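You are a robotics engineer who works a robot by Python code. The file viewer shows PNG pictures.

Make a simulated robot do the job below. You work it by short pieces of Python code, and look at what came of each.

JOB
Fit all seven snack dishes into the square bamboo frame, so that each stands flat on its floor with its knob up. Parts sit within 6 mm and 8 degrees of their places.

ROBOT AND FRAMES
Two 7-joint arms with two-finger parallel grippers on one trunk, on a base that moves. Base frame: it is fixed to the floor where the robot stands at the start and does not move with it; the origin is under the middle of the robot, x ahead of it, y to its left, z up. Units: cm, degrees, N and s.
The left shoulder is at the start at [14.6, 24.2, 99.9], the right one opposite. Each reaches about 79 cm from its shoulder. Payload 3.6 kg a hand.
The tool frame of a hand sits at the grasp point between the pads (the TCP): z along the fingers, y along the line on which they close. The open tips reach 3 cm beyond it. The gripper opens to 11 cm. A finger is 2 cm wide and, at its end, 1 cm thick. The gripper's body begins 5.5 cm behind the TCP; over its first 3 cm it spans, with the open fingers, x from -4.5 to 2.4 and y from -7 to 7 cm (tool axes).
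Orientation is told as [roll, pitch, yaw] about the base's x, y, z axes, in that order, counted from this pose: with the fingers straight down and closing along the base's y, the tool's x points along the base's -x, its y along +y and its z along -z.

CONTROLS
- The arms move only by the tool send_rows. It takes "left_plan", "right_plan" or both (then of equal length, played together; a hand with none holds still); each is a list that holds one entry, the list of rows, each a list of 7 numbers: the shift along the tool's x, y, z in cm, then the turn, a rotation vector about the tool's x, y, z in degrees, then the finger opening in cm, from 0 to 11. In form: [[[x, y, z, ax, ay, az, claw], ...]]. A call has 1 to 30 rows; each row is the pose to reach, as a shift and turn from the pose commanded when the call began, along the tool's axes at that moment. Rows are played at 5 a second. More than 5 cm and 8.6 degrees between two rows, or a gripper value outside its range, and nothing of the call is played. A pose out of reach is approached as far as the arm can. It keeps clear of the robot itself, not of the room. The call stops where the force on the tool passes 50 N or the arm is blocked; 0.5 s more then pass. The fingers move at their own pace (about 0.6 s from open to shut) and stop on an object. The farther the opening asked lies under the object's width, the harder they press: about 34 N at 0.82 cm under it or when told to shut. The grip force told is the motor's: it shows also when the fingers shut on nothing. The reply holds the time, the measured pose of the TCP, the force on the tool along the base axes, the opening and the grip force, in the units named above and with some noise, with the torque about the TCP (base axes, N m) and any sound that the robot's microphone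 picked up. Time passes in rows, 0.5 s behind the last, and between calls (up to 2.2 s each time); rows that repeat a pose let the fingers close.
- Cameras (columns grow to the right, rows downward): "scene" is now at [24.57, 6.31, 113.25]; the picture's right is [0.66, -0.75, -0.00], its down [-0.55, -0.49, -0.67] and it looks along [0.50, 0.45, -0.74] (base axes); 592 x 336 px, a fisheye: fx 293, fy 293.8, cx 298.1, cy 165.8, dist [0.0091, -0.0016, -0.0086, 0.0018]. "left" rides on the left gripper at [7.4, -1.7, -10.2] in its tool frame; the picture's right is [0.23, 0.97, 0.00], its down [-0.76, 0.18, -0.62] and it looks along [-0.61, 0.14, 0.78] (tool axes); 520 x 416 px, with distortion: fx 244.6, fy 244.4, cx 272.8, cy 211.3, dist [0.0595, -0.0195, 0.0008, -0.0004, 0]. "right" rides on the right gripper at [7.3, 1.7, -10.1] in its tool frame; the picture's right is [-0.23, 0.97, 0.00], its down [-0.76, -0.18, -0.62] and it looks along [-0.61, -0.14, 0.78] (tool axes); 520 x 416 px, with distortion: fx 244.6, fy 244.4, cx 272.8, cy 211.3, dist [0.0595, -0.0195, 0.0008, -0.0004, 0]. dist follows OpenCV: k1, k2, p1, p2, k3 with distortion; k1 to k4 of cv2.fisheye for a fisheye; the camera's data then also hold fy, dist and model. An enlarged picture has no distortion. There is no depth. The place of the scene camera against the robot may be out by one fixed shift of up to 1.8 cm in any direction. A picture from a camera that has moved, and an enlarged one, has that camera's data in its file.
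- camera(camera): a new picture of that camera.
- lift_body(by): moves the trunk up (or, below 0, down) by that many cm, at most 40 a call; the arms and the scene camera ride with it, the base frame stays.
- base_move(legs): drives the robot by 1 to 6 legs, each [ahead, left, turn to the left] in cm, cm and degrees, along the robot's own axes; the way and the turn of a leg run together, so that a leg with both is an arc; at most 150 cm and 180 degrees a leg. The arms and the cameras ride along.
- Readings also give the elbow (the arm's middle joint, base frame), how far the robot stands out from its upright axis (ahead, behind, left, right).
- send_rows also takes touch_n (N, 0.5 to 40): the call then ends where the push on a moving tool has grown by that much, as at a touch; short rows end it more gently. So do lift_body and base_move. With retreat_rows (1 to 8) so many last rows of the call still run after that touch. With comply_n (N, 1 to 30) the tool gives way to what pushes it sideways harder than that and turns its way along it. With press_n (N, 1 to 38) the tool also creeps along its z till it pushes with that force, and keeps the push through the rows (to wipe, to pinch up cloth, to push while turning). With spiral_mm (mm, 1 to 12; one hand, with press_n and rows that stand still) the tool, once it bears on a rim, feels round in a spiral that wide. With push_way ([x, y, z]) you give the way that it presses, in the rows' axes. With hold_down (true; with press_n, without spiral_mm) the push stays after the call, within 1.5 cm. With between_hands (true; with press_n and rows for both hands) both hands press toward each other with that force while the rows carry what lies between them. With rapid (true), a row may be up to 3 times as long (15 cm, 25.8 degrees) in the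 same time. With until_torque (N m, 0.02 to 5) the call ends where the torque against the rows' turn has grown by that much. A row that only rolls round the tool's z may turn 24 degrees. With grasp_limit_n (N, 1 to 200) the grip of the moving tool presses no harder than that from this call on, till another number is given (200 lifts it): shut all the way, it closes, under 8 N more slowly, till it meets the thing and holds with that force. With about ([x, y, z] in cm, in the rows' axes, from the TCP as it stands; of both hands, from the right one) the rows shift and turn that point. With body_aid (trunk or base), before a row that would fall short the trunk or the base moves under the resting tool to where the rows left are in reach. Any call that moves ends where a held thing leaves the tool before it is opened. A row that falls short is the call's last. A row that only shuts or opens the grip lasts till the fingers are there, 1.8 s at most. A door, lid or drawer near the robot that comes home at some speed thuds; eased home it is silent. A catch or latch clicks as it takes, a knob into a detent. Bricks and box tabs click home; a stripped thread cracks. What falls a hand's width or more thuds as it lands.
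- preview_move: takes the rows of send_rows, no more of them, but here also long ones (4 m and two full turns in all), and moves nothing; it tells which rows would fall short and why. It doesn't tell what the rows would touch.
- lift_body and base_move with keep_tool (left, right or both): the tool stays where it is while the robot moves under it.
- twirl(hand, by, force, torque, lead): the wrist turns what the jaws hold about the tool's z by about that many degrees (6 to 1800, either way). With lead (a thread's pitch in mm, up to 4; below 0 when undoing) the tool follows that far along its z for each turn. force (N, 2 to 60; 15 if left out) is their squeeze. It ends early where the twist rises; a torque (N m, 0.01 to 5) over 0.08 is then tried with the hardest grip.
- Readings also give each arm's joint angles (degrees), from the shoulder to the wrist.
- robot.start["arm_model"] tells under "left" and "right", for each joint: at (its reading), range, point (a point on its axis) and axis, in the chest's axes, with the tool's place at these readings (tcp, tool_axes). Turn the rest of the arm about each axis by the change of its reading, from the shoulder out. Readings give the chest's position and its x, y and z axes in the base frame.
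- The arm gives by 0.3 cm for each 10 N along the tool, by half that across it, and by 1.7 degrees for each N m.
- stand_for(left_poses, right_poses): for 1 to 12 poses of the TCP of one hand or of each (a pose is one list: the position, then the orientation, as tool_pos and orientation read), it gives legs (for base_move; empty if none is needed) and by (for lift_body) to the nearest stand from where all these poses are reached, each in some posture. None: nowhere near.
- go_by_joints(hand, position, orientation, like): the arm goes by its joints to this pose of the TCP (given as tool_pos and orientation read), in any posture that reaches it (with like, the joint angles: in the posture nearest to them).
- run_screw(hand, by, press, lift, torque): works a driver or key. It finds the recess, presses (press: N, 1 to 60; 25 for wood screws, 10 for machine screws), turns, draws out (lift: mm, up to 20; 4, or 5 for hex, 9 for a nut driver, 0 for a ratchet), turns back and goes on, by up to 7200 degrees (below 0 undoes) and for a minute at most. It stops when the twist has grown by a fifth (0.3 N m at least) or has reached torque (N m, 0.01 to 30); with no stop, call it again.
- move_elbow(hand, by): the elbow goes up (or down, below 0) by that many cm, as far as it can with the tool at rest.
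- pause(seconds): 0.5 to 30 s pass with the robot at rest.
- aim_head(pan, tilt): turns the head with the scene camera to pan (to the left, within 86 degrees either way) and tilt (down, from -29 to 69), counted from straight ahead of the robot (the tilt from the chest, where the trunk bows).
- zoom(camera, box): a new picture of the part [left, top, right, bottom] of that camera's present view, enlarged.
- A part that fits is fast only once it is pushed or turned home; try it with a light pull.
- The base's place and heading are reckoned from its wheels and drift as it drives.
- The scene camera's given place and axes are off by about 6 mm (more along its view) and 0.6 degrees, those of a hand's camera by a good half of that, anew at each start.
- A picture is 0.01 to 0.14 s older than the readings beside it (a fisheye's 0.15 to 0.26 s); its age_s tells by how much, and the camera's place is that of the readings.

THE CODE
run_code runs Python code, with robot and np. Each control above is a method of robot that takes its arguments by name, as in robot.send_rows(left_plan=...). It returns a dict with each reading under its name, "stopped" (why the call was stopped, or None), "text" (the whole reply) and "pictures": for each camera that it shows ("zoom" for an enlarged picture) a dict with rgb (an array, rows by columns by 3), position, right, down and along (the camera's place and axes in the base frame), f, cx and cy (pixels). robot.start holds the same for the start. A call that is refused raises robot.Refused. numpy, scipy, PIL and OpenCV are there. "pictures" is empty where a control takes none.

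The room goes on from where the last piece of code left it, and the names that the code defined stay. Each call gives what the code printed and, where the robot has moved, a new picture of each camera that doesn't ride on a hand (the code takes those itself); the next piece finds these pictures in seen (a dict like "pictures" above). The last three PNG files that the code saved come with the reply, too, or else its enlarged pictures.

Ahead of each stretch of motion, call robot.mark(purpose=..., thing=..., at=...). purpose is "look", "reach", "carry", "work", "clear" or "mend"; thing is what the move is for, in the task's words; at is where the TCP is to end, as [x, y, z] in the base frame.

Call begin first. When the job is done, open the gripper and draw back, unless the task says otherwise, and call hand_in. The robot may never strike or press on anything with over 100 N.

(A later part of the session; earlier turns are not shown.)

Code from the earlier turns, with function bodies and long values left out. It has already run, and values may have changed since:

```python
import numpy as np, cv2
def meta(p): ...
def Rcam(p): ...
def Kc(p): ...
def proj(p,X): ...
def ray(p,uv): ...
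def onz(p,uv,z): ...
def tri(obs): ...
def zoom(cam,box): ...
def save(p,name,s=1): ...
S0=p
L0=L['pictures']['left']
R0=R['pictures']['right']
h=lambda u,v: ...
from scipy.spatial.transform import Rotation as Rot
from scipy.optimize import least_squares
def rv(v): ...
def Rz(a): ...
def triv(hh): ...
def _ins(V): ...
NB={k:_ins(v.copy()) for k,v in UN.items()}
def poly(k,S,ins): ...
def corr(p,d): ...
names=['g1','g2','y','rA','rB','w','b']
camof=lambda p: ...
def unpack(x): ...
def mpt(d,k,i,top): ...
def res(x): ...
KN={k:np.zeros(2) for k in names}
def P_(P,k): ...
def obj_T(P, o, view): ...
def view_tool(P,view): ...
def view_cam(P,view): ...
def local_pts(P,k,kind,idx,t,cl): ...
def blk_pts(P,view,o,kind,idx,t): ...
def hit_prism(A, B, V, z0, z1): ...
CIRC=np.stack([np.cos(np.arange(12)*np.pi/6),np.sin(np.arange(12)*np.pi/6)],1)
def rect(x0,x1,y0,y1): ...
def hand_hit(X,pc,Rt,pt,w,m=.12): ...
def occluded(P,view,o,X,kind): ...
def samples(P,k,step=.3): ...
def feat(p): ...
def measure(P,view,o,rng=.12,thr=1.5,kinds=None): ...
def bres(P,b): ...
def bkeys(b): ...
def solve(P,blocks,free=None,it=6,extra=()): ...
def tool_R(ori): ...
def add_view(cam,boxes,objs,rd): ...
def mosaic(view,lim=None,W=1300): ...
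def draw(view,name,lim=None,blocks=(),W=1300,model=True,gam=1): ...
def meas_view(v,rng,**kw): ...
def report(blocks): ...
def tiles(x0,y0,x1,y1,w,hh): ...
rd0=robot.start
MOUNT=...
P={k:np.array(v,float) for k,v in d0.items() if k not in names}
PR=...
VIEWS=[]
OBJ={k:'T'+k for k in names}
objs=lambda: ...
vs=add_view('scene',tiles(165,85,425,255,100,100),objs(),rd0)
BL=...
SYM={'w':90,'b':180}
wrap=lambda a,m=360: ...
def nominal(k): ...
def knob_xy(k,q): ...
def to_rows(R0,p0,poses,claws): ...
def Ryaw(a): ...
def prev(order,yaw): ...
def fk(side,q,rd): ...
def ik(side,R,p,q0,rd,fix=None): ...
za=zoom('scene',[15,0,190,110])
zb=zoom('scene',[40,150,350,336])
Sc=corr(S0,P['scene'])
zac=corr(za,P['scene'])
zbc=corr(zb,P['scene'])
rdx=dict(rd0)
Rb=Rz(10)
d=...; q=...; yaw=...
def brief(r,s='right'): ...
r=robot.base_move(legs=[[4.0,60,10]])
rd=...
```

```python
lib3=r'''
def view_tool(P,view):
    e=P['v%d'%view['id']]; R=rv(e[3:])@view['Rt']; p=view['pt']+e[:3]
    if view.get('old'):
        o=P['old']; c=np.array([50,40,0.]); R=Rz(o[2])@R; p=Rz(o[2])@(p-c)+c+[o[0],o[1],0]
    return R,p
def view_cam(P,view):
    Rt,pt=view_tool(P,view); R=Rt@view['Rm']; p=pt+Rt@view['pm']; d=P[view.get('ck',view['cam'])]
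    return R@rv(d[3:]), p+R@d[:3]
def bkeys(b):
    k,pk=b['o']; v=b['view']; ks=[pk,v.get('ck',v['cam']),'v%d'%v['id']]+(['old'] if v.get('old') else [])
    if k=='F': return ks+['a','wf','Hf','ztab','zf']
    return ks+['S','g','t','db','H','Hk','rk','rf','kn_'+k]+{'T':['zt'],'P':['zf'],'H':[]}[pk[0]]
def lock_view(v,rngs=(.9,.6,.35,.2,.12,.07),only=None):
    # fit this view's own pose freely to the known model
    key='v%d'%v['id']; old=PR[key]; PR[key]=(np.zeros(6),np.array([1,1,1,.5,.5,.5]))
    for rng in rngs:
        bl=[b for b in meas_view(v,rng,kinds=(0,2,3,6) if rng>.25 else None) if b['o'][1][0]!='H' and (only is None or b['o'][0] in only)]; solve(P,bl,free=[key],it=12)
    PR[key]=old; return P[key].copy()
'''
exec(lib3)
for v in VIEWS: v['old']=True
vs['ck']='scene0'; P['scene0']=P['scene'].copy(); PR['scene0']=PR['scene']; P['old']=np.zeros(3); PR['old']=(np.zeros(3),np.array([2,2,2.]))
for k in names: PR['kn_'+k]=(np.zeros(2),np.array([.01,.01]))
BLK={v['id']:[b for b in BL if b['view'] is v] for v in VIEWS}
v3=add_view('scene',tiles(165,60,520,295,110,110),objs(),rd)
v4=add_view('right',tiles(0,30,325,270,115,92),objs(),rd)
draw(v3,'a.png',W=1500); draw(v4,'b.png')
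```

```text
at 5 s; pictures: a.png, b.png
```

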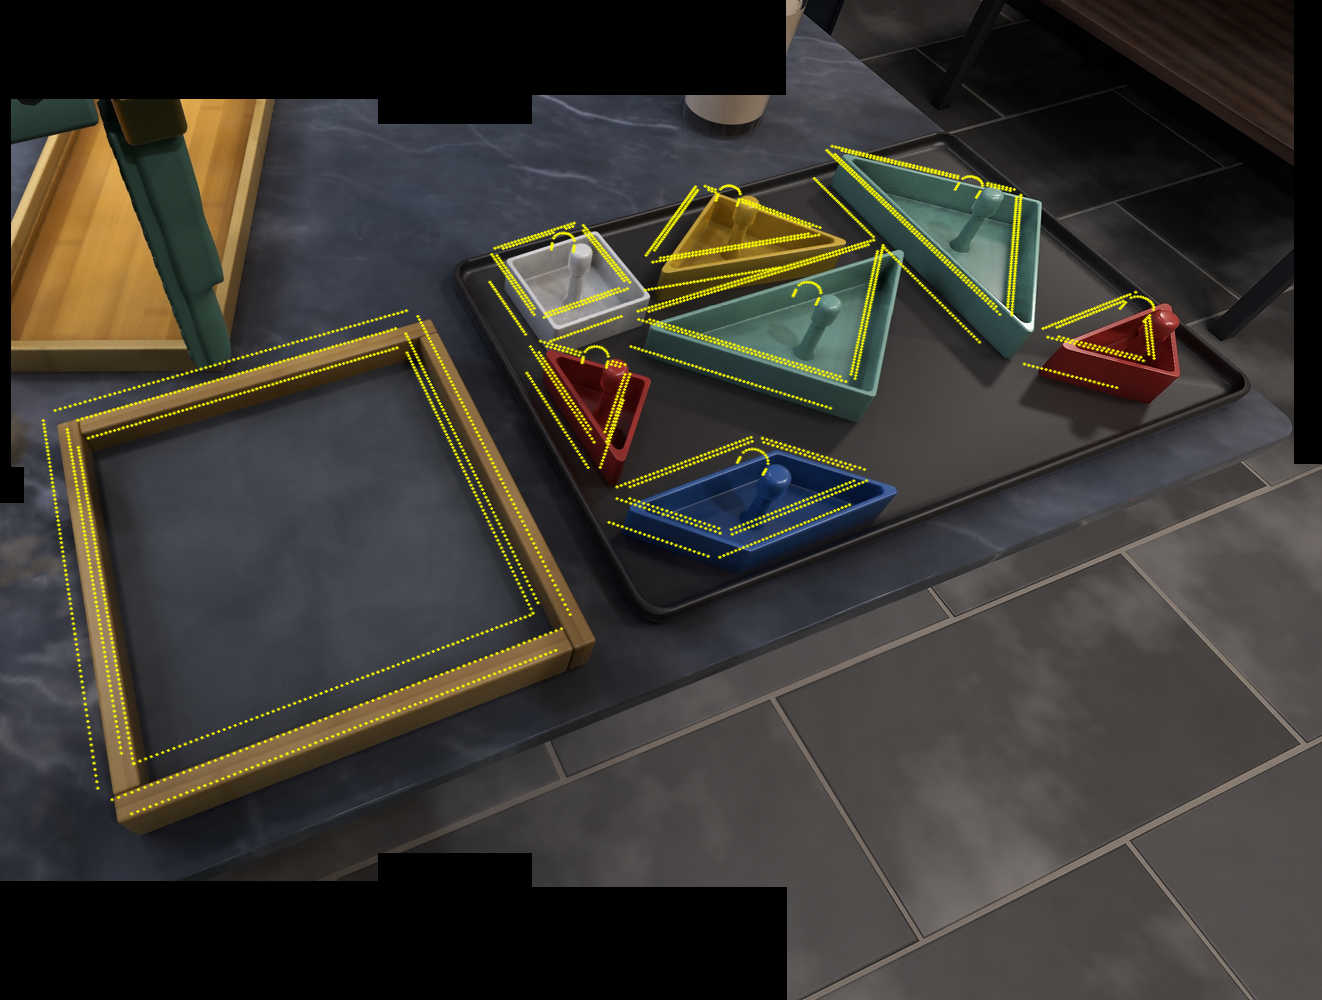

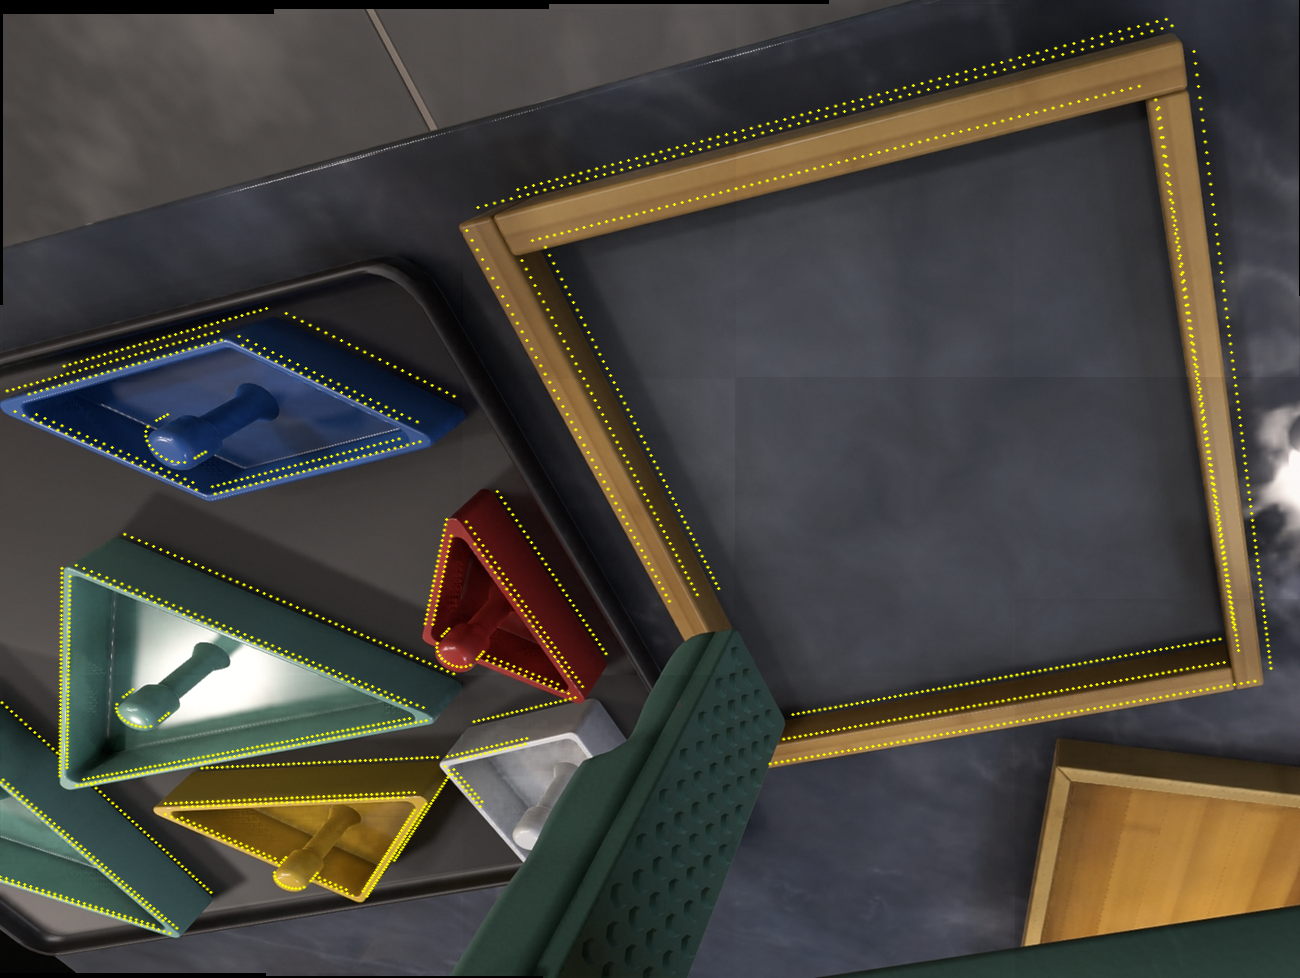

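```python
def fcorner(i):
    q=P[OBJ['F']]; return np.r_[Rz(q[2])[:2,:2]@poly('F',P['a'][0],-P['wf'][0])[i]+q[:2],P['ztab'][0]+P['Hf'][0]]
def ktop(k): return np.r_[knob_xy(k,P[OBJ[k]]),(P['zt'][0] if OBJ[k][0]=='T' else P['zf'][0])+P['Hk'][0]]
def click_init(v,cl,W=1300,lim=None):
    im,f,o0=mosaic(v,lim,W); key='v%d'%v['id']; X=np.array([c[0] for c in cl]); U=np.array([c[1] for c in cl],float)
    def fn(e):
        P[key]=e; Rc,pc=view_cam(P,v); c=(X-pc)@Rc; return np.r_[((c[:,:2]/c[:,2:]-o0)*f-U).ravel(),e/[1,1,1,.3,.3,.3]]
    s=least_squares(fn,np.zeros(6)); P[key]=s.x.copy(); return s.fun
print(click_init(v3,[(fcorner(0),(58,423)),(fcorner(3),(430,318)),(fcorner(2),(595,642)),(fcorner(1),(117,821)),(ktop('rA'),(1168,316)),(ktop('y'),(748,202))],1500))
print(click_init(v4,[(fcorner(2),(460,227)),(fcorner(1),(1183,43)),(fcorner(0),(1263,683)),(ktop('g2'),(132,715))]))
for v in(v3,v4):
    print(lock_view(v,(.15,.1,.07))); BLK[v['id']]=meas_view(v,.06)
allb=lambda:[b for x in BLK.values() for b in x]
sg=solve(P,allb(),it=15)
for k in sg:
    if not k.startswith('kn'): print(k,P[k],sg[k])
report(BLK[3]+BLK[4])
f1=zoom('right',[150,175,220,235]); f2=zoom('right',[345,135,415,195]); 
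def show_fingers(p,w,name):
    im=cv2.resize((255*(p['rgb']/255.)**.7).astype(np.uint8),None,fx=2,fy=2,interpolation=cv2.INTER_CUBIC); Rm,pm=MOUNT['right']; d=P['right']; Rc=Rm@rv(d[3:]); pc=pm+Rm@d[:3]
    for s in(1,-1):
        X=np.array([[1,s*w/2,z] for z in np.arange(-4,3.01,.25)]+[[x,s*w/2,3] for x in np.arange(-1,1,.25)]+[[-1,s*w/2,z] for z in np.arange(-4,3.01,.25)]); c=(X-pc)@Rc; uv=(c[:,:2]/c[:,2:]*p['f']+[p['cx']+.5,p['cy']+.5])*2-.5
        for q in uv: cv2.circle(im,(int(q[0]),int(q[1])),2,(255,255,0),-1)
    save(im,name)
show_fingers(f1,11,'a.png'); show_fingers(f2,11,'b.png')
```

```text
[-0.52   0.909  0.275  0.838 -0.382 -1.729  0.032  0.405 -0.38   0.831
  1.156 -1.163  0.846  0.633  0.09  -0.007 -0.349  1.258]
[-0.176 -2.774 -0.006  0.405 -1.142  0.955  1.332  2.075 -0.596  0.155
  0.286  0.349 -0.674  1.381]
[ 0.981  0.713  0.003 -0.035 -0.043  0.25 ]
[-0.348  0.242  0.15  -0.004  0.127  0.149]
F [48.952 63.562  9.184] [0.246 0.225 0.151]
H [2.495] [0.017]
Hf [2.746] [0.021]
Hk [4.951] [0.036]
S [20.057] [0.13]
Tb [ 45.416  39.46  100.393] [0.255 0.352 0.154]
Tg1 [ 62.931  17.021 -80.785] [0.358 0.491 0.155]
Tg2 [ 56.947  31.351 189.156] [0.312 0.403 0.154]
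TrA [ 51.253  12.818 191.424] [0.315 0.512 0.165]
TrB [ 53.859  45.613 -78.322] [0.283 0.32  0.165]
Tw [ 63.497  44.275 -32.712] [0.33  0.334 0.168]
Ty [65.05  32.242  0.509] [0.35  0.403 0.159]
a [20.203] [0.13]
db [-0.017] [0.004]
g [0.093] [0.003]
left [0.013 0.043 0.17  0.064 0.014 0.033] [0.197 0.148 0.208 0.054 0.101 0.119]
old [ 0.252 -0.185 -0.18 ] [0.175 0.417 0.073]
rf [0.331] [0.027]
right [-0.024 -0.056 -0.349  0.026 -0.033 -0.228] [0.184 0.153 0.214 0.042 0.095 0.115]
rk [0.703] [0.005]
scene [ 0.379 -0.67   1.679  0.169 -0.153  0.185] [0.231 0.166 0.209 0.053 0.099 0.132]
scene0 [ 1.153  0.283  1.026  0.137 -0.124  0.255] [0.181 0.161 0.21  0.054 0.11  0.116]
t [0.257] [0.002]
v0 [ 0.001 -0.    -0.001  0.005  0.001 -0.002] [0.03 0.03 0.03 0.05 0.05 0.05]
v1 [ 0.002  0.001 -0.001  0.     0.003 -0.001] [0.03  0.03  0.03  0.049 0.049 0.049]
v2 [-0.002 -0.    -0.039 -0.03  -0.019  0.006] [0.03  0.03  0.025 0.039 0.04  0.049]
v3 [ 0.001 -0.    -0.001  0.003 -0.003 -0.001] [0.03 0.03 0.03 0.05 0.05 0.05]
v4 [-0.001  0.     0.041  0.02   0.025  0.   ] [0.03  0.03  0.025 0.039 0.04  0.05 ]
wf [1.18] [0.008]
zf [70.88] [0.309]
zt [70.081] [0.313]
ztab [69.887] [0.314]
3 Tg1 295 00:0.04 01:-0.02 02:-0.33 10:-0.13 11:0.16 12:0.45 21:-0.09 50:0.16 51:-0.00 60:-0.00
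3 Tg2 340 00:-0.03 01:-0.11 02:0.00 10:0.14 11:-0.06 12:0.12 22:-0.12 50:-0.64 51:0.03 60:-0.14
3 Ty 225 00:0.03 01:0.09 02:0.07 10:-0.00 11:-0.05 12:-0.01 21:0.05 50:0.10 51:-0.10 60:0.00
3 TrA 141 00:0.12 01:-0.05 02:0.10 10:0.05 11:0.00 12:-0.21 22:0.31 50:0.04 51:-0.05 60:-0.01
3 TrB 133 00:0.18 01:-0.05 10:-0.03 11:-0.23 12:-0.18 21:0.14 50:-0.04 51:0.02 60:0.03
3 Tw 216 00:0.08 01:0.13 02:0.02 03:-0.06 10:0.00 11:0.16 12:0.03 13:0.03 21:-0.07 22:-0.12 50:0.16 51:-0.01 60:-0.11
3 Tb 252 00:-0.04 01:-0.26 02:-0.10 03:-0.12 10:0.06 11:0.12 12:0.04 13:0.12 20:-0.12 21:-0.10 50:0.03 51:-0.07 60:-0.02
3 F 767 00:-0.06 01:0.13 02:-0.02 03:-0.06 10:0.04 11:0.13 12:0.09 13:0.20 21:0.02 30:-0.08 32:-0.04 33:0.01
4 Tg1 144 00:-0.13 01:-0.03 10:-0.07 11:-0.11 21:0.03
4 Tg2 336 00:-0.25 01:-0.06 02:0.10 10:0.51 11:0.20 12:-0.01 22:-0.04 50:-0.03 51:0.06 60:-0.10
4 Ty 256 00:0.12 01:0.02 02:0.12 10:-0.22 11:-0.10 12:-0.01 20:0.06 21:-0.04 50:-0.06 51:0.00 60:-0.06
4 TrB 151 00:0.18 01:0.06 02:0.10 10:-0.22 11:-0.28 12:-0.06 21:0.35 50:-0.11 51:-0.03 60:-0.00
4 Tw 64 02:0.10 03:0.05 12:-0.01 13:0.08 22:-0.05
4 Tb 252 00:-0.04 01:-0.20 02:-0.06 03:-0.17 10:0.12 11:0.17 12:0.12 13:0.22 20:-0.04 21:-0.02 50:0.04 51:-0.05 60:-0.04
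4 F 579 00:-0.02 01:-0.05 02:-0.03 03:-0.14 11:-0.07 12:-0.03 13:0.18 21:0.11 32:-0.03 33:-0.10
at 5 s; pictures: a.png, b.png
```

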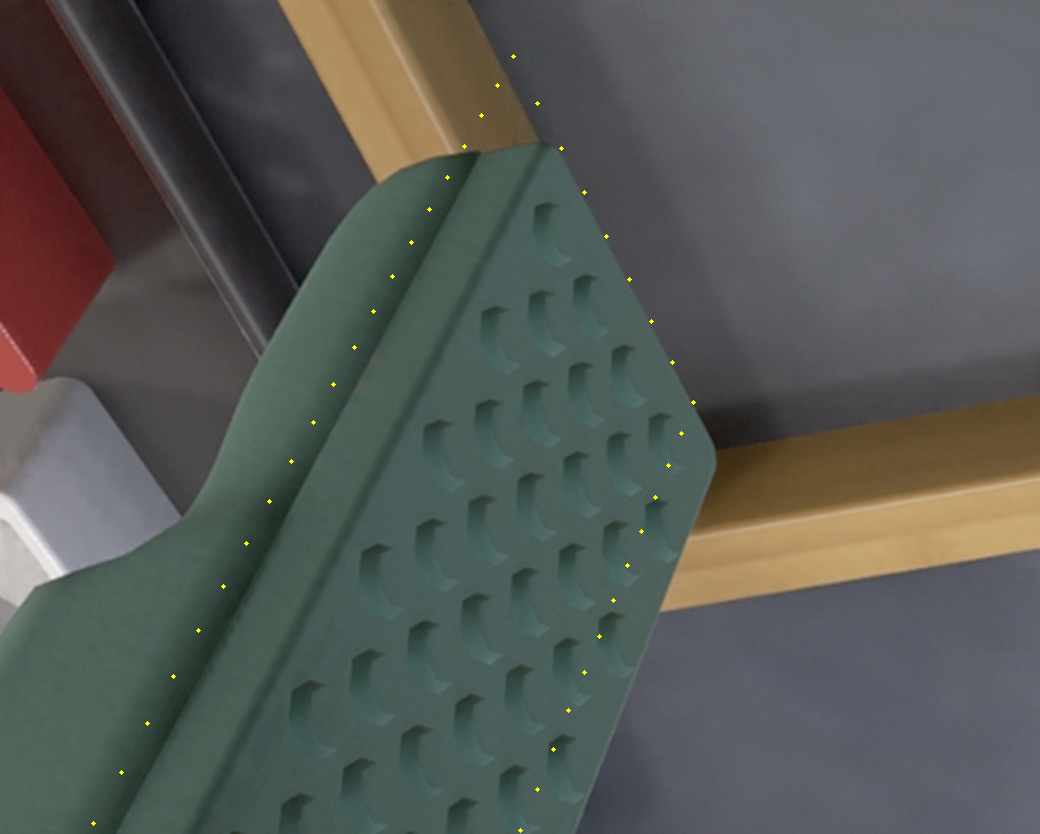

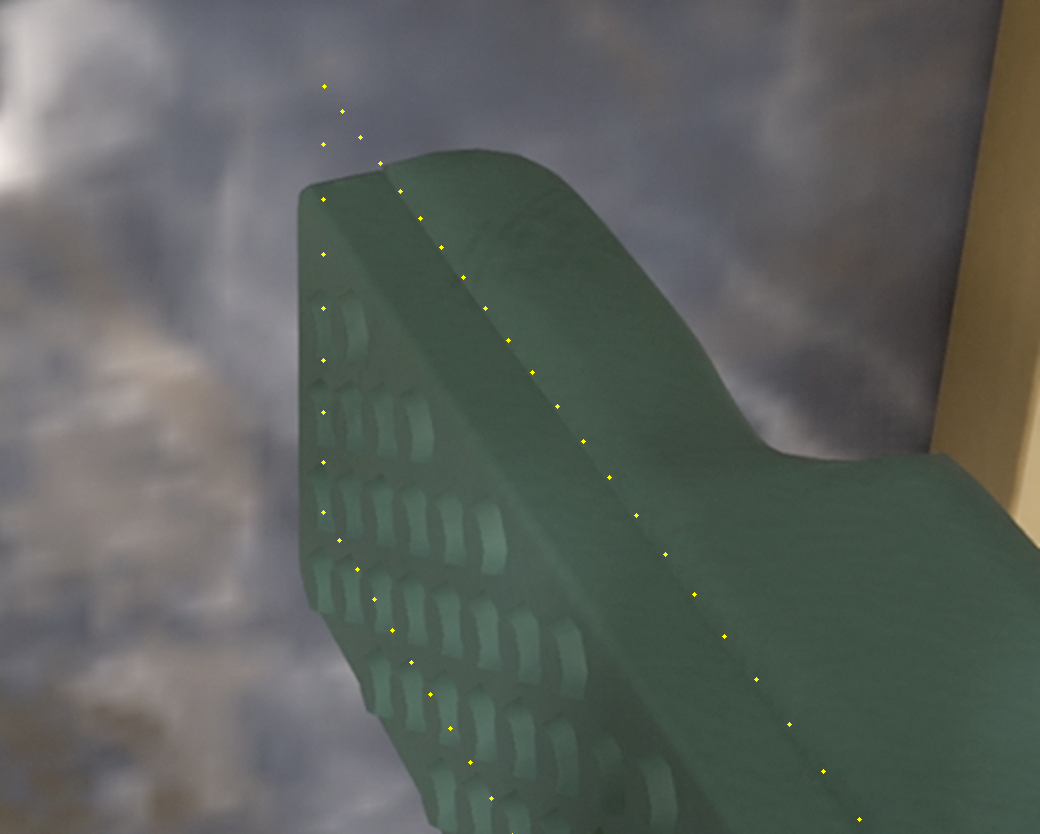

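```python
PR['right']=(np.zeros(6),np.array([.3,.3,.4,.3,.3,.3])); PR['left']=PR['right']
lib4=r'''
def sm(t,a,b):
    u=np.clip((np.asarray(t,float)-a)/(b-a),0,1); return .5-.5*np.cos(np.pi*u)
def trap(t,a,b,ramp=4.):
    # eased ends, even speed in the middle
    ramp=min(ramp,(b-a)/2); tt=np.linspace(a,b,400); v=np.minimum(np.sin(np.pi/2*np.clip((tt-a)/ramp,0,1)),np.sin(np.pi/2*np.clip((b-tt)/ramp,0,1))); s=np.cumsum(v); s=(s-s[0])/(s[-1]-s[0]); return np.interp(t,tt,s)
def cur(rd): return tool_R(rd['right_orientation']),np.array(rd['right_tool_pos'],float)
def travel(R0,p0,R1,p1,ztop,c0,c1,up=5,h0=3,dn=4,ov=1,cl=None,vmax=3.8):
    w=Rot.from_matrix(R1@R0.T).as_rotvec(); ang=np.degrees(np.linalg.norm(w)); D=np.linalg.norm((p1-p0)[:2])
    n=int(np.ceil(max(D/vmax,ang/8.0)+3)); n=max(n,7); N=h0+n+dn-ov; t=np.arange(1,N+1); s=trap(t,h0,h0+n)
    z=p0[2]+(ztop-p0[2])*sm(t,0,up)+(p1[2]-ztop)*sm(t,N-dn,N)
    poses=[(Rot.from_rotvec(w*si).as_matrix()@R0,np.r_[(p0+(p1-p0)*si)[:2],zi]) for si,zi in zip(s,z)]
    return to_rows(R0,p0,poses,c0+(c1-c0)*s)
def check(rows):
    a=np.r_[np.zeros((1,7)),rows]; d=np.diff(a,axis=0); return len(rows),round(np.linalg.norm(d[:,:3],axis=1).max(),2),round(np.linalg.norm(d[:,3:6],axis=1).max(),2)
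'''
exec(lib4)
R0c,p0c=cur(rd)
poses=[]; yaw=-65
for k in ['g2','g1','rA','b','y','rB','w']:
    q=nominal(k); a=knob_xy(k,P['T'+k]); b=knob_xy(k,q); d=wrap(q[2]-P['T'+k][2],SYM.get(k,360))
    poses+=[(Ryaw(yaw),np.r_[a,76]),(Ryaw(yaw+d),np.r_[b,84])]; yaw+=d
print(robot.preview_move(right_plan=[to_rows(R0c,p0c,poses[:8],[4]*8)])['text'])
print(robot.preview_move(right_plan=[to_rows(R0c,p0c,poses[7:],[4]*7)])['text'])
kx=knob_xy('g2',P['Tg2'])
rows=travel(R0c,p0c,Ryaw(-65),np.r_[kx,80.5],84,11,4.0,up=12,h0=0,dn=5,ov=3); print(check(rows)); print(robot.preview_move(right_plan=[rows])['text'])
print(v4['pt'],rd['right_tool_pos'])
```

```text
every row is in reach
right hand would fall short: row 3, 4, 5 (row 3: joint 3, 7 at its end (1 is at the shoulder); short by 18.8 cm and 132.0 degrees; another posture of the arm reaches the last pose; with body_aid the robot looks for a place from which the rows are in reach)
(16, np.float64(4.07), np.float64(6.76))
every row is in reach
[41.355 70.108 96.368] [41.36, 70.0, 96.33]
at 5 s; pictures: scene
```

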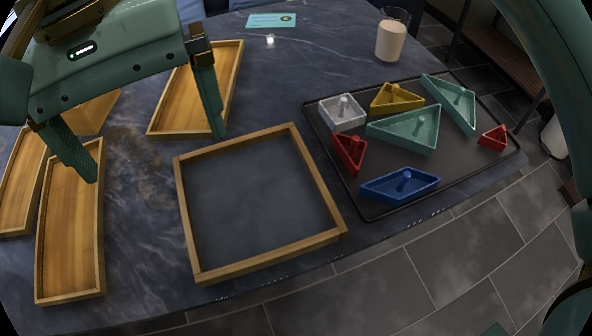

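```python
def hand_boxes(rd,keys,size=(150,120)):
    # tiles of the hand camera that hold visible model edges of these things
    Rt,pt=cur(rd); Rm,pm=MOUNT['right']; P['v999']=np.zeros(6)
    v=dict(id=999,cam='right',Rt=Rt,pt=pt,Rm=Rm,pm=pm,objs=objs(),hands=[(Rt,pt,rd['right_grip_width'])]); Rc,pc=view_cam(P,v)
    cam=dict(R0,position=pc,right=Rc[:,0],down=Rc[:,1],along=Rc[:,2]); U=[]
    for o in objs():
        if keys is not None and o[0] not in keys: continue
        kind,idx,t=samples(P,o[0]); X,n=blk_pts(P,v,o,kind,idx,t); U.append(proj(cam,X)[~occluded(P,v,o,X,kind)])
    U=np.concatenate(U)
    return [b for b in tiles(0,0,520,300,*size) if ((U[:,0]>b[0]+5)&(U[:,0]<b[2]-5)&(U[:,1]>b[1]+5)&(U[:,1]<b[3]-5)).sum()>8]
def hand_hit(X,pc,Rt,pt,w,m=.15):
    A=(X-pt)@Rt; B=np.tile((pc-pt)@Rt,(len(X),1)); o=np.zeros(len(X),bool)
    for s in(1,-1):
        y=sorted([s*(w/2-m),s*(w/2+1.05+m)]); o|=hit_prism(A,B,rect(-1.3-m,1+m,*y),-6,3+m)
        y=sorted([s*(w/2-m),s*(w/2+1.7+m)]); o|=hit_prism(A,B,rect(-1.3-m,1+m,*y),-6,0.6)
        y=sorted([s*(w/2-m),s*(w/2+2.2+m)]); o|=hit_prism(A,B,rect(-1.5-m,1.5+m,*y),-6,-4)
    o|=hit_prism(A,B,rect(-4.5,2.2,-7.5,7.5),-9,-5.5); return o
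robot.mark(purpose='reach',thing='first large green snack dish',at=[*map(float,kx),76.1])
rd=robot.send_rows(right_plan=[rows]); brief(rd); print(kx)
v5=add_view('right',hand_boxes(rd,None),objs(),rd); print(v5['pt'],Rot.from_matrix(v5['Rt']@np.diag([-1,1,-1.])).as_euler('xyz',degrees=True))
draw(v5,'a.png',W=1500)
```

```text
stopped: None | t 9.1 [56.27, 31.28, 80.65] [0.0, 0.1, -65.0] F [-0.4, 0.2, 0.9] T [-0.01, 0.03, 0.01] w 4.11 gf 0.1 q [112.3, 73.0, -92.2, 109.4, -124.4, 108.2, -103.2] el [34.27, 12.52, 100.48] chest [11.3, 62.37, 100.46] base [-1.18, 60.33, 10.2] {"right joints allow a turn about the tool's z of": [300.0, -70.0]}
[56.155 31.218]
[56.278 31.407 80.552] [  0.056  -0.183 -64.988]
at 9 s; pictures: scene, a.png
```

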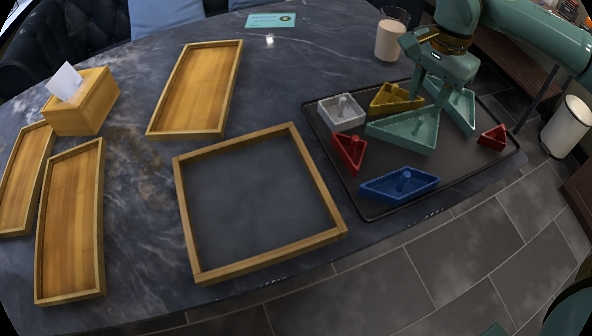

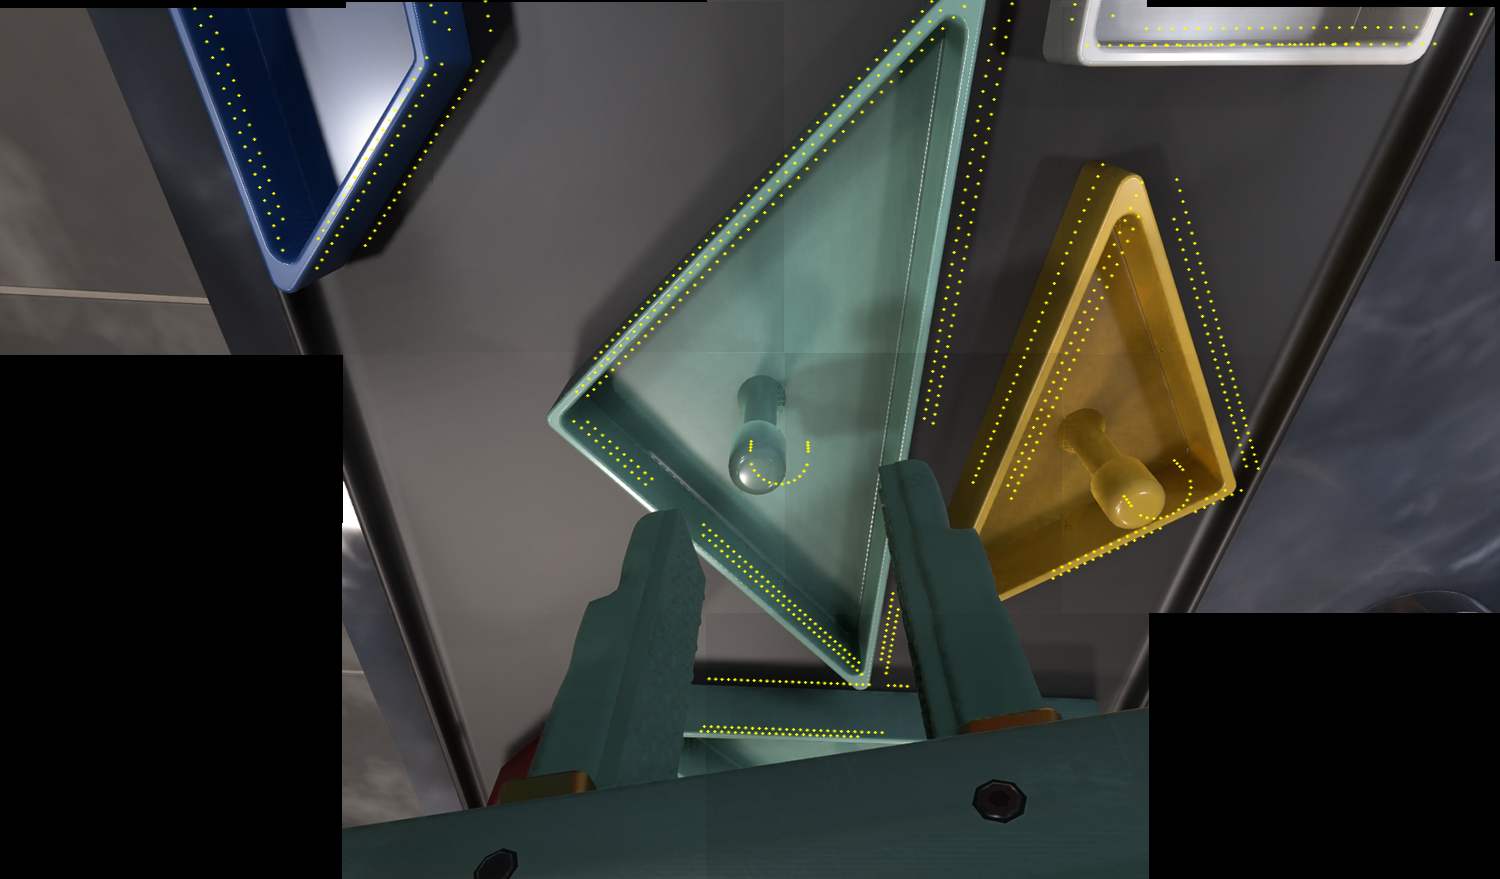

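```python
def pcorner(k,i):
    q=P[OBJ[k]]; B=NB[k][1][i]; nb=np.linalg.norm(B); v=poly(k,P['S'][0],P['g'][0])[i]+B/nb*.27*(nb-1)
    return np.r_[Rz(q[2])[:2,:2]@v+q[:2],(P['zt'][0] if OBJ[k][0]=='T' else P['zf'][0])+P['H'][0]]
print(click_init(v5,[(pcorner('g2',0),(548,419)),(pcorner('g2',1),(863,690)),(pcorner('y',0),(1236,489)),(pcorner('y',1),(1131,175)),(pcorner('b',2),(288,293))],1500))
VSIG=np.array([.07]*3+[.12]*3)
for v in VIEWS: PR['v%d'%v['id']]=(np.zeros(6),VSIG)
print(lock_view(v5,(.15,.1,.07))); BLK[5]=meas_view(v5,.06)
sg=solve(P,allb(),it=15)
def show(ks):
    for k in ks: print(k,P[k],sg.get(k))
show(['right','S','a','g','db','zt','Tg2','F','old','v2','v4','v5']); report(BLK[5])
f3=zoom('right',[230,150,330,230]); show_fingers(f3,4.11,'a.png'); print(meta(f3))
```

```text
[ 0.393  0.884  0.964 -0.481 -1.018  0.794  0.177 -0.669 -0.332 -0.407
  0.46   0.427  0.077  0.244  0.957 -0.234]
[ 0.45   0.41  -0.008  0.004 -0.058  0.011]
right [-0.015 -0.285 -0.677  0.019 -0.09  -0.089] [0.114 0.165 0.214 0.07  0.113 0.132]
S [20.054] [0.071]
a [20.202] [0.069]
g [0.096] [0.003]
db [-0.019] [0.003]
zt [70.221] [0.276]
Tg2 [ 56.429  31.337 188.981] [0.132 0.129 0.169]
F [48.532 63.553  9.025] [0.127 0.117 0.168]
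old [ 0.04  -0.224 -0.227] [0.181 0.223 0.138]
v2 [ 0.003 -0.004 -0.067 -0.06  -0.056  0.026] [0.069 0.069 0.047 0.073 0.074 0.112]
v4 [-0.017 -0.013  0.069  0.001  0.045 -0.016] [0.069 0.069 0.047 0.07  0.071 0.083]
v5 [ 0.014  0.016  0.004  0.021 -0.023 -0.008] [0.069 0.069 0.055 0.073 0.073 0.084]
5 Tg1 75 01:-0.02 11:0.14 12:0.06 21:0.01
5 Tg2 270 00:-0.26 01:-0.03 02:0.10 10:0.07 11:0.19 12:-0.26 22:-0.06 50:-0.10 51:0.05 60:-0.09
5 Ty 192 00:0.05 01:-0.05 02:0.03 10:-0.01 11:-0.02 12:-0.01 21:0.01 50:0.05 51:-0.05 60:-0.02
5 Tw 48 03:0.16 13:-0.11
5 Tb 91 01:-0.61 02:-0.45 03:-0.27 11:0.50 12:0.01 22:0.10 23:0.01
{'position': array([54.7 , 38.74, 90.64]), 'right': array([0.979, 0.206, 0.001]), 'down': array([ 0.16 , -0.765,  0.623]), 'along': array([ 0.129, -0.61 , -0.782]), 'f': 1275.8, 'cx': 222.7, 'cy': 319.3, 'age_s': 0.039}
at 9 s; pictures: a.png
```

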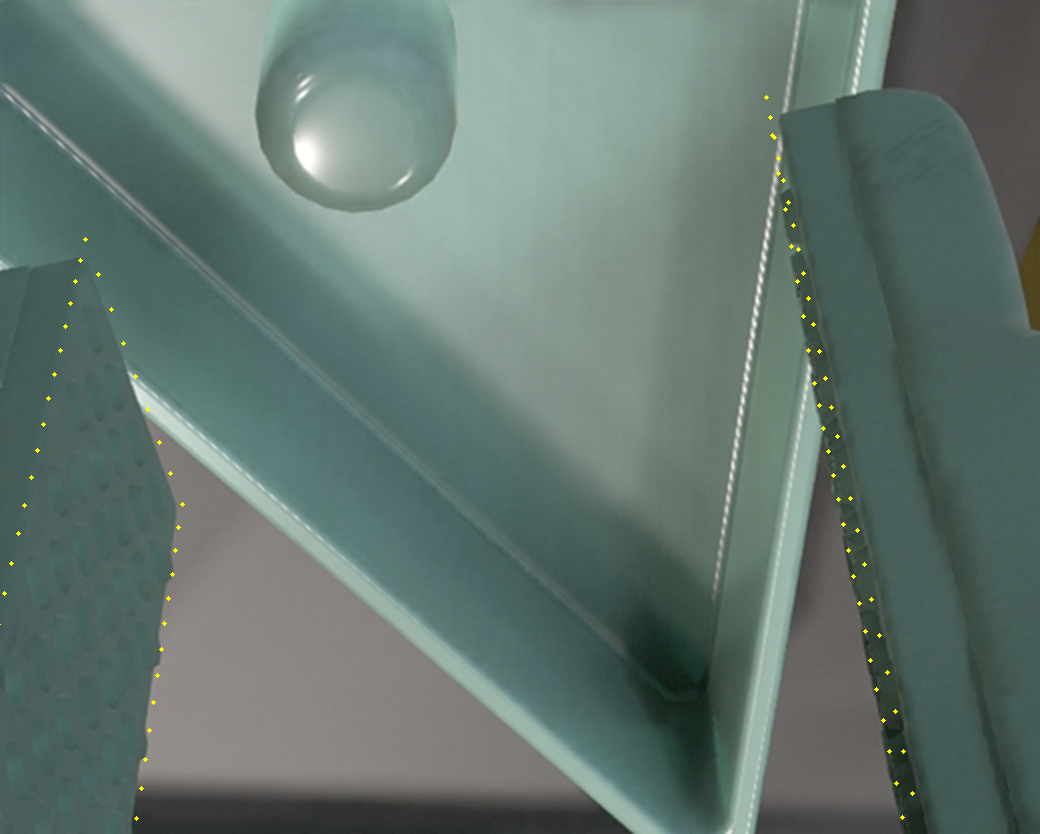

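```python
lib5=r'''
SIL=[None]
def local_pts(P,k,kind,idx,t,cl):
    S=P['S'][0]; X=np.zeros((len(t),3)); sil=np.ones(len(t),bool)
    if k=='F':
        a=P['a'][0]; tab={0:(-P['wf'][0],P['Hf'][0]),1:(0,P['Hf'][0]),2:(-P['wf'][0]+P['dbf'][0],0),3:(0,P['zf'][0]-P['ztab'][0])}; S=a; re=P['ref'][0]
    else:
        g=P['g'][0]+P['dg_'+k][0]; tab={0:(g,P['H'][0]),1:(g+P['t'][0]-2*P['dg_'+k][0],P['H'][0]),2:(g+P['db'][0],0)}; re=P['re'][0]
    for kd,(ins,z) in tab.items():
        m=kind==kd
        if m.any():
            V=poly(k,S,ins); i=idx[m]; Y=np.c_[V[i]+(V[(i+1)%len(V)]-V[i])*t[m,None],np.full(len(i),z)]
            if kd<2:
                N=NB[k][0][i]*(1 if kd==0 else -1); dn=((cl[:2]-Y[:,:2])*N).sum(1); dz=cl[2]-z; L=np.hypot(dn,dz); s=dn<0
                nn=np.where(s,dz/L,.707); nz=np.where(s,-dn/L,.707); Y[:,:2]+=N*(re*(nn-1))[:,None]; Y[:,2]+=re*(nz-1); sil[m]=s
            X[m]=Y
    if k!='F':
        c=KN[k]*S+P['kn_'+k]; dv=cl[:2]-c; D=np.linalg.norm(dv); a0=np.arctan2(dv[1],dv[0]); rk=P['rk'][0]; rf=P['rf'][0]; Hk=P['Hk'][0]
        m=kind==5
        if m.any():
            a=a0+(2*idx[m]-1)*np.arccos(min(rk/D,1)); X[m,0]=c[0]+rk*np.cos(a); X[m,1]=c[1]+rk*np.sin(a); X[m,2]=Hk-t[m]
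        m=kind==6
        if m.any():
            a=a0+np.pi+t[m]; u=np.stack([np.cos(a),np.sin(a)],1); C=c+u*(rk-rf); hz=cl[2]-(Hk-rf); hr=((cl[:2]-C)*u).sum(1)
            ph=np.arctan2(hz,hr)-np.arccos(rf/np.hypot(hz,hr))
            X[m,:2]=C+u*(rf*np.cos(ph))[:,None]; X[m,2]=Hk-rf+rf*np.sin(ph)
    SIL[0]=sil
    return X
def bkeys(b):
    k,pk=b['o']; v=b['view']; ks=[pk,v.get('ck',v['cam']),'v%d'%v['id']]+(['old'] if v.get('old') else [])
    if k=='F': return ks+['a','wf','Hf','ztab','zf','ref','dbf']
    return ks+['S','g','t','db','H','Hk','rk','rf','re','dg_'+k]+{'T':['zt'],'P':['zf'],'H':[]}[pk[0]]
def meas_view(v,rng,only=None,**kw):
    bl=[b for b in (measure(P,v,o,rng,**kw) for o in v['objs'] if only is None or o[0] in only) if b]
    for b in bl:
        bres(P,b); b['sil']=SIL[0].copy(); b['w']=b['w']*np.where(b['sil'],np.where(b['kind']==1,.6,1),.4)
    return bl
def report(blocks):
    for b in blocks:
        r=bres(P,b)/b['w']*b['dep']*10; key=b['kind']*10+b['idx']
        print(b['view']['id'],b['o'][1],len(r),' '.join('%02d%s%.2f'%(u,':' if b['sil'][key==u][0] else '~',np.median(r[key==u])) for u in np.unique(key) if (key==u).sum()>2))
def fing_res(P):
    Rm,pm=MOUNT['right']; d=P['right']; Rc=Rm@rv(d[3:]); pc=pm+Rm@d[:3]; xf,hw,zt_,dy,dw=P['fing']; r=[]
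    for p,w,sx,sy,u,v in FO:
        c=(np.array([xf+sx*hw,sy*(w/2+dy+(dw if w<10 else 0)),zt_])-pc)@Rc; r+=list((c[:2]/c[2]*p['f']+[p['cx'],p['cy']]-h(u,v))/1.2)
    return np.array(r)
'''
exec(lib5)
FO=[(f1,11,1,-1,554,139.5),(f1,11,-1,-1,720,455),(f2,11,1,1,298,187.5),(f2,11,-1,1,299,572),(f3,4.11,1,-1,84,257),(f3,4.11,-1,-1,178,507),(f3,4.11,1,1,778,116)]
P['fing']=np.array([0,1,3,0,0.]); PR['fing']=(P['fing'].copy(),np.array([.03,.1,.08,.08,.03]))
EX=[(['right','fing'],fing_res)]
for k,v,s in(('re',.05,.04),('ref',.08,.05),('dbf',0,.03)): P[k]=np.array([float(v)]); PR[k]=(P[k].copy(),np.array([s]))
for k in names: P['dg_'+k]=np.zeros(1); PR['dg_'+k]=(np.zeros(1),np.array([.01])); P['kn_'+k][:]=0
P['g'][:]=.075; P['db'][:]=0; P['t'][:]=.29
for rng in(.1,.07):
    for v in VIEWS: BLK[v['id']]=meas_view(v,rng)
    sg=solve(P,allb(),it=10,extra=EX)
show(['right','fing','S','a','g','db','t','re','ref','dbf','wf','H','Hk','Hf','zt','zf','ztab','Tg2','F','old','v2','v4','v5']+['dg_'+k for k in names]); report(BLK[4]+BLK[5]); print(fing_res(P))
Rt,pt=view_tool(P,v5); print('knob top in tool',Rt.T@(ktop('g2')-pt),pt,ktop('g2'))
```

```text
right [-0.022 -0.314 -0.778  0.038 -0.15  -0.108] [0.024 0.056 0.11  0.07  0.077 0.048]
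fing [-0.01   0.949  3.001  0.025  0.028] [0.029 0.008 0.076 0.034 0.021]
S [20.038] [0.055]
a [20.146] [0.049]
g [0.09] [0.007]
db [-0.012] [0.005]
t [0.27] [0.01]
re [0.029] [0.014]
ref [0.08] [0.05]
dbf [-0.002] [0.012]
wf [1.199] [0.013]
H [2.505] [0.009]
Hk [4.95] [0.02]
Hf [2.745] [0.076]
zt [70.293] [0.145]
zf [71.101] [0.145]
ztab [70.111] [0.146]
Tg2 [ 56.354  31.405 188.992] [0.07  0.087 0.094]
F [48.453 63.569  9.055] [0.071 0.058 0.092]
old [ 0.066 -0.104 -0.218] [0.122 0.149 0.131]
v2 [ 0.007 -0.002 -0.043 -0.07  -0.054  0.017] [0.069 0.068 0.047 0.07  0.075 0.106]
v4 [0.007 0.016 0.025 0.042 0.007 0.027] [0.063 0.064 0.045 0.067 0.072 0.077]
v5 [-0.01  -0.014  0.025  0.053  0.025  0.018] [0.063 0.064 0.048 0.074 0.071 0.078]
dg_g1 [0.006] [0.005]
dg_g2 [0.007] [0.004]
dg_y [-0.005] [0.004]
dg_rA [-0.009] [0.004]
dg_rB [-0.014] [0.005]
dg_w [0.002] [0.004]
dg_b [0.013] [0.004]
4 Tg1 114 00:-0.13 01~0.02 10~-0.14 11:-0.18 21:0.00
4 Tg2 339 00:-0.09 01:-0.04 02~0.16 10~0.47 11~0.13 12:-0.06 22:-0.04 50:-0.05 51:0.05 60:-0.03
4 Ty 255 00~0.04 01~0.03 02:0.10 10:-0.11 11:-0.05 12~0.01 20:-0.02 21:-0.11 50:-0.05 51:-0.00 60:-0.06
4 TrB 149 00:0.10 01~-0.02 02:-0.07 10~-0.11 11:-0.16 12~0.09 21:0.19 50:-0.06 51:-0.02 60:0.01
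4 Tw 84 02~0.17 03:0.07 12:0.04 13~0.03 21:0.01 22:-0.02
4 Tb 223 00~0.10 01~-0.01 02:0.04 10:0.02 11:0.08 12~0.02 13~0.09 20:0.04 21:0.09 50:0.09 51:0.06 60:0.00
4 F 362 00:0.01 11:0.03 21:0.03 30:-0.03 32:-0.01 33:-0.04
5 Tg1 75 01~0.00 11:0.06 21:-0.03
5 Tg2 291 00:-0.09 01:0.02 02~0.18 10~0.12 11~0.12 12:-0.29 22:0.05 50:-0.09 51:0.08 60:0.04
5 Ty 180 00:0.00 01~-0.10 02:0.00 10~0.06 11:0.01 12~0.03 21:-0.05 50:0.07 51:-0.03 60:-0.02
5 Tw 48 03:0.08 13~-0.20
5 Tb 72 01:-0.17 02~-0.47 03~-0.28 11~0.67 22:0.01 23:-0.07
[-0.224  0.131 -0.501 -0.325 -0.4   -0.018  0.222  0.419  1.04   0.257
 -0.106  0.079  0.212 -0.736]
knob top in tool [ 0.21  -0.702  5.333] [56.268 31.394 80.577] [55.553 31.278 75.243]
at 9 s; pictures: none, as the robot has not moved
```

```python
lib6=r'''
def occluded(P,view,o,X,kind):
    Rc,pc=view_cam(P,view); occ=np.zeros(len(X),bool); S=P['S'][0]; d=pc-X; X=X+d/np.linalg.norm(d,axis=1,keepdims=True)*.06
    for o2 in view['objs']:
        R,p=obj_T(P,o2,view); A=(X-p)@R; B=np.tile((pc-p)@R,(len(X),1)); k=o2[0]; same=o2==o; m=-.04 if same else .04
        if k=='F': Vo=poly(k,P['a'][0],-P['wf'][0]-m); Vi=poly(k,P['a'][0],m); Hh=P['Hf'][0]
        else: Vo=poly(k,S,P['g'][0]-m); Vi=poly(k,S,P['g'][0]+P['t'][0]+m); Hh=P['H'][0]
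        n=len(Vo)
        for i in range(n):
            j=(i+1)%n; occ|=hit_prism(A,B,np.array([Vo[i],Vo[j],Vi[j],Vi[i]]),0,Hh+(m if same else 0.0))
        if k!='F':
            c=KN[k]*S+P['kn_'+k]; hk=hit_prism(A,B,c+CIRC*(P['rk'][0]+.12),0,P['Hk'][0]+.05)
            occ|=hk&(kind<5) if same else hk
    for Rt,pt,w in view['hands']: occ|=hand_hit(X,pc,Rt,pt,w)
    if view['cam']=='scene':
        for a,b,r in view['caps']:
            for s in np.linspace(0,1,12):
                c=a+(b-a)*s; d=X-pc; L=np.linalg.norm(d,axis=1); d/=L[:,None]; tt=np.clip(d@(c-pc),0,L); occ|=np.linalg.norm(pc+d*tt[:,None]-c,axis=1)<r
    return occ
def grasp_rows(d,w=4.0,n=5):
    t=np.arange(1,n+1); a=sm(t,0,n-2); b=sm(t,0,n)
    rows=[[float(d[0]*x),float(d[1]*x),float(d[2]*y),0,0,0,w] for x,y in zip(a,b)]
    return rows+[rows[-1][:6]+[0]]
def yaw_of(R): return Rot.from_matrix(R@np.diag([-1,1,-1.])).as_euler('xyz',degrees=True)
def take(k,v):
    Rt,pt=view_tool(P,v); P['H'+k]=np.array([0,0,1.0,P[OBJ[k]][2]-yaw_of(Rt)[2],0,0]); OBJ[k]='H'+k
    PR['H'+k]=(P['H'+k].copy(),np.array([.3,.1,.3,10,2,2]))
'''
exec(lib6)
for v in VIEWS: BLK[v['id']]=meas_view(v,.08)
sg=solve(P,allb(),it=10,extra=EX); show(['right','S','a','g','db','ref','wf','Hf','zf'])
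Rt,pt=view_tool(P,v5); d=Rt.T@(ktop('g2')-pt)-[0,0,1.0]; print(d)
robot.mark(purpose='reach',thing='first large green snack dish',at=[*map(float,ktop('g2')+[0,0,1])])
rd=robot.send_rows(right_plan=[grasp_rows(d)],grasp_limit_n=22); brief(rd)
take('g2',v5)
v6=add_view('right',hand_boxes(rd,None),objs(),rd); print(v6['pt'],yaw_of(v6['Rt']))
draw(v6,'a.png',W=1300)
```

```text
right [-0.023 -0.315 -0.778  0.037 -0.148 -0.107] [0.024 0.056 0.11  0.07  0.077 0.048]
S [20.038] [0.055]
a [20.153] [0.049]
g [0.089] [0.007]
db [-0.012] [0.005]
ref [0.063] [0.025]
wf [1.192] [0.011]
Hf [2.752] [0.022]
zf [71.094] [0.144]
[ 0.209 -0.702  4.336]
stopped: None | t 11.7 [55.51, 31.15, 76.25] [0.0, 0.2, -65.0] F [0.0, 0.2, 1.3] T [0.05, -0.04, -0.02] w 1.3 gf 22.2 q [106.1, 73.6, -93.0, 110.1, -124.8, 100.5, -99.0] el [33.75, 12.32, 99.03] chest [11.29, 62.37, 100.47] base [-1.18, 60.33, 10.2] {"right joints allow a turn about the tool's z of": [280.0, -70.0]}
[55.577 31.272 76.193] [  0.054  -0.112 -64.874]
at 12 s; pictures: scene, a.png
```

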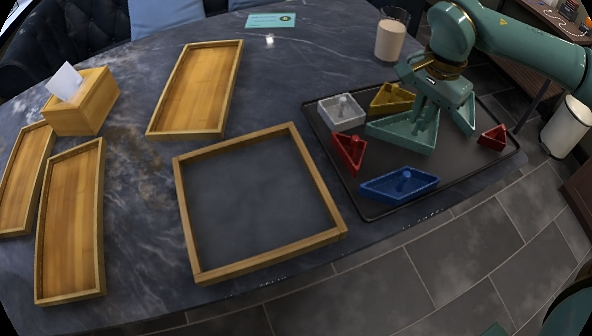

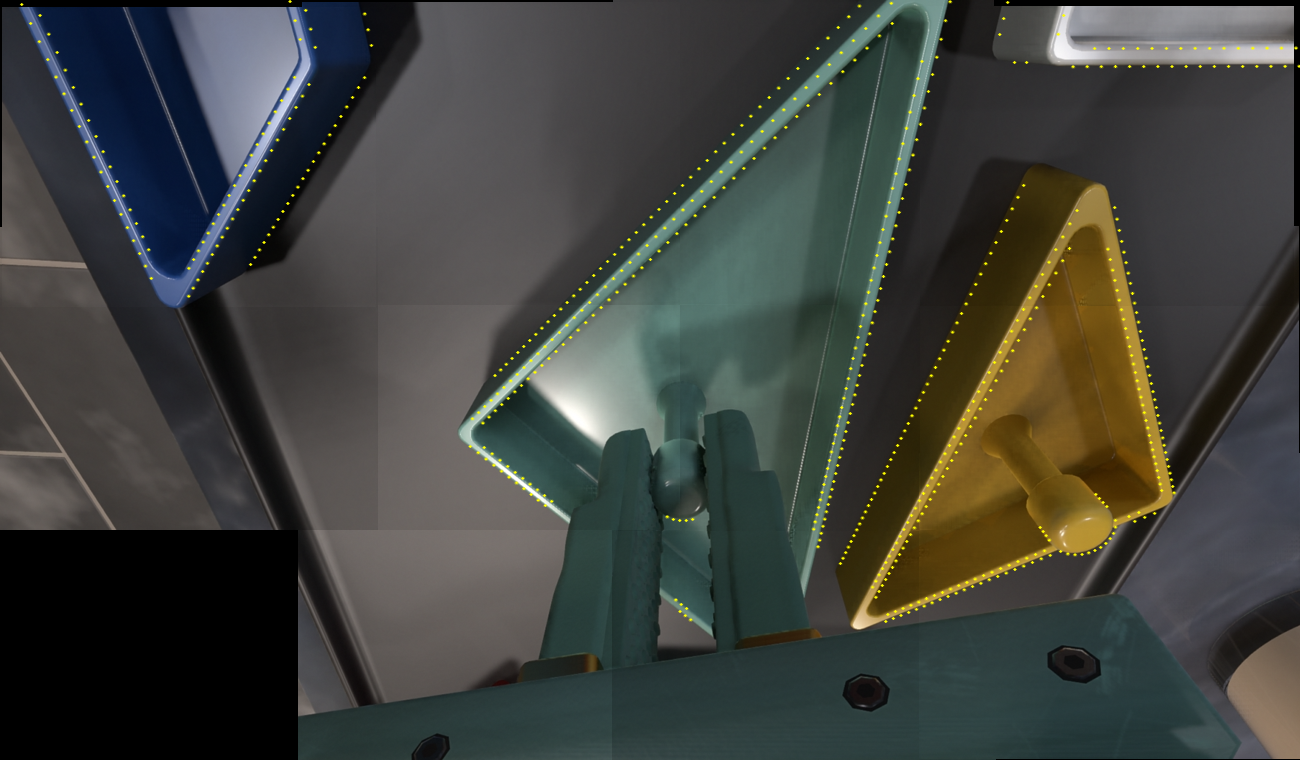

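```python
lib7=r'''
def fit_view(v,free=(),rngs=(.25,.18,.12,.08,.06),vs=(.15,.2)):
    key='v%d'%v['id']; old=PR[key]; PR[key]=(np.zeros(6),np.array([vs[0]]*3+[vs[1]]*3)); fr=[key]+[o[1] for o in v['objs'] if o[1][0]=='H']+list(free)
    for rng in rngs:
        bl=meas_view(v,rng); s=solve(P,bl,free=fr,it=10)
    PR[key]=old; BLK[v['id']]=bl; return s
def world_pose(k,v):
    R,p=obj_T(P,(k,dict(v['objs'])[k]),v); return p,Rot.from_matrix(R).as_euler('xyz',degrees=True)
def tool_for(k,v,q,zb):
    # tool pose that puts the held dish level at q=(x,y,yaw), bottom at zb
    R,p=obj_T(P,(k,dict(v['objs'])[k]),v); Rt,pt=view_tool(P,v); Rg=Rz(q[2]); D=Rg@R.T
    return D@Rt, np.array([q[0],q[1],zb])+D@(pt-p)
def rehold(k):
    o=OBJ[k]; n=o+'+'; P[n]=P[o].copy(); PR[n]=(P[o].copy(),np.array([.05,.03,.05,1,.5,.5])); OBJ[k]=n
'''
exec(lib7)
s=fit_view(v6); print(P['v6'],P['Hg2'],s['Hg2']); report(BLK[6])
sg=solve(P,allb(),it=6,extra=EX); show(['right','S','a','zt','zf','F','Tg2','Hg2','v5','v6']); print(world_pose('g2',v6))
q=nominal('g2'); R1,p1=tool_for('g2',v6,q,P['zf'][0]+3.0); print(q,p1,yaw_of(R1))
draw(v6,'a.png',W=1300,blocks=BLK[6],model=False)
```

```text
[ 0.068  0.004  0.029 -0.002  0.027 -0.151] [  0.065  -0.034   1.003 253.967   0.228   0.084] [0.013 0.015 0.014 0.071 0.216 0.15 ]
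6 Hg2 329 00:-0.06 01:-0.02 02~0.10 10~0.39 11~0.15 12:-0.24 22:0.01 60:-0.01
6 Ty 224 00:-0.02 01~-0.11 02:-0.03 10~0.21 11:-0.01 12~0.02 21:-0.01 50:0.06 51:-0.03 60:-0.02
6 Tw 30 03:0.06 13~-0.21
6 Tb 89 01:-0.22 02~-0.41 11~0.50 12:-0.23 22:0.10
right [-0.015 -0.314 -0.798  0.04  -0.175 -0.104] [0.022 0.054 0.1   0.063 0.07  0.047]
S [20.037] [0.048]
a [20.148] [0.042]
zt [70.309] [0.123]
zf [71.108] [0.123]
F [48.42  63.575  9.07 ] [0.061 0.055 0.081]
Tg2 [ 56.326  31.419 189.007] [0.052 0.07  0.084]
Hg2 [  0.08   -0.03    0.983 253.947   0.212   0.07 ] [0.057 0.02  0.107 0.093 0.227 0.165]
v5 [-0.033 -0.015  0.019  0.057  0.021  0.054] [0.047 0.047 0.038 0.067 0.065 0.066]
v6 [ 0.044  0.002  0.023  0.002  0.023 -0.112] [0.046 0.047 0.042 0.078 0.069 0.067]
(array([56.382, 31.465, 70.291]), array([  -0.039,    0.245, -171.038]))
[ 55.016  64.628 189.07 ] [54.28  64.443 80.036] [ -0.212  -0.07  -64.877]
at 12 s; pictures: a.png
```

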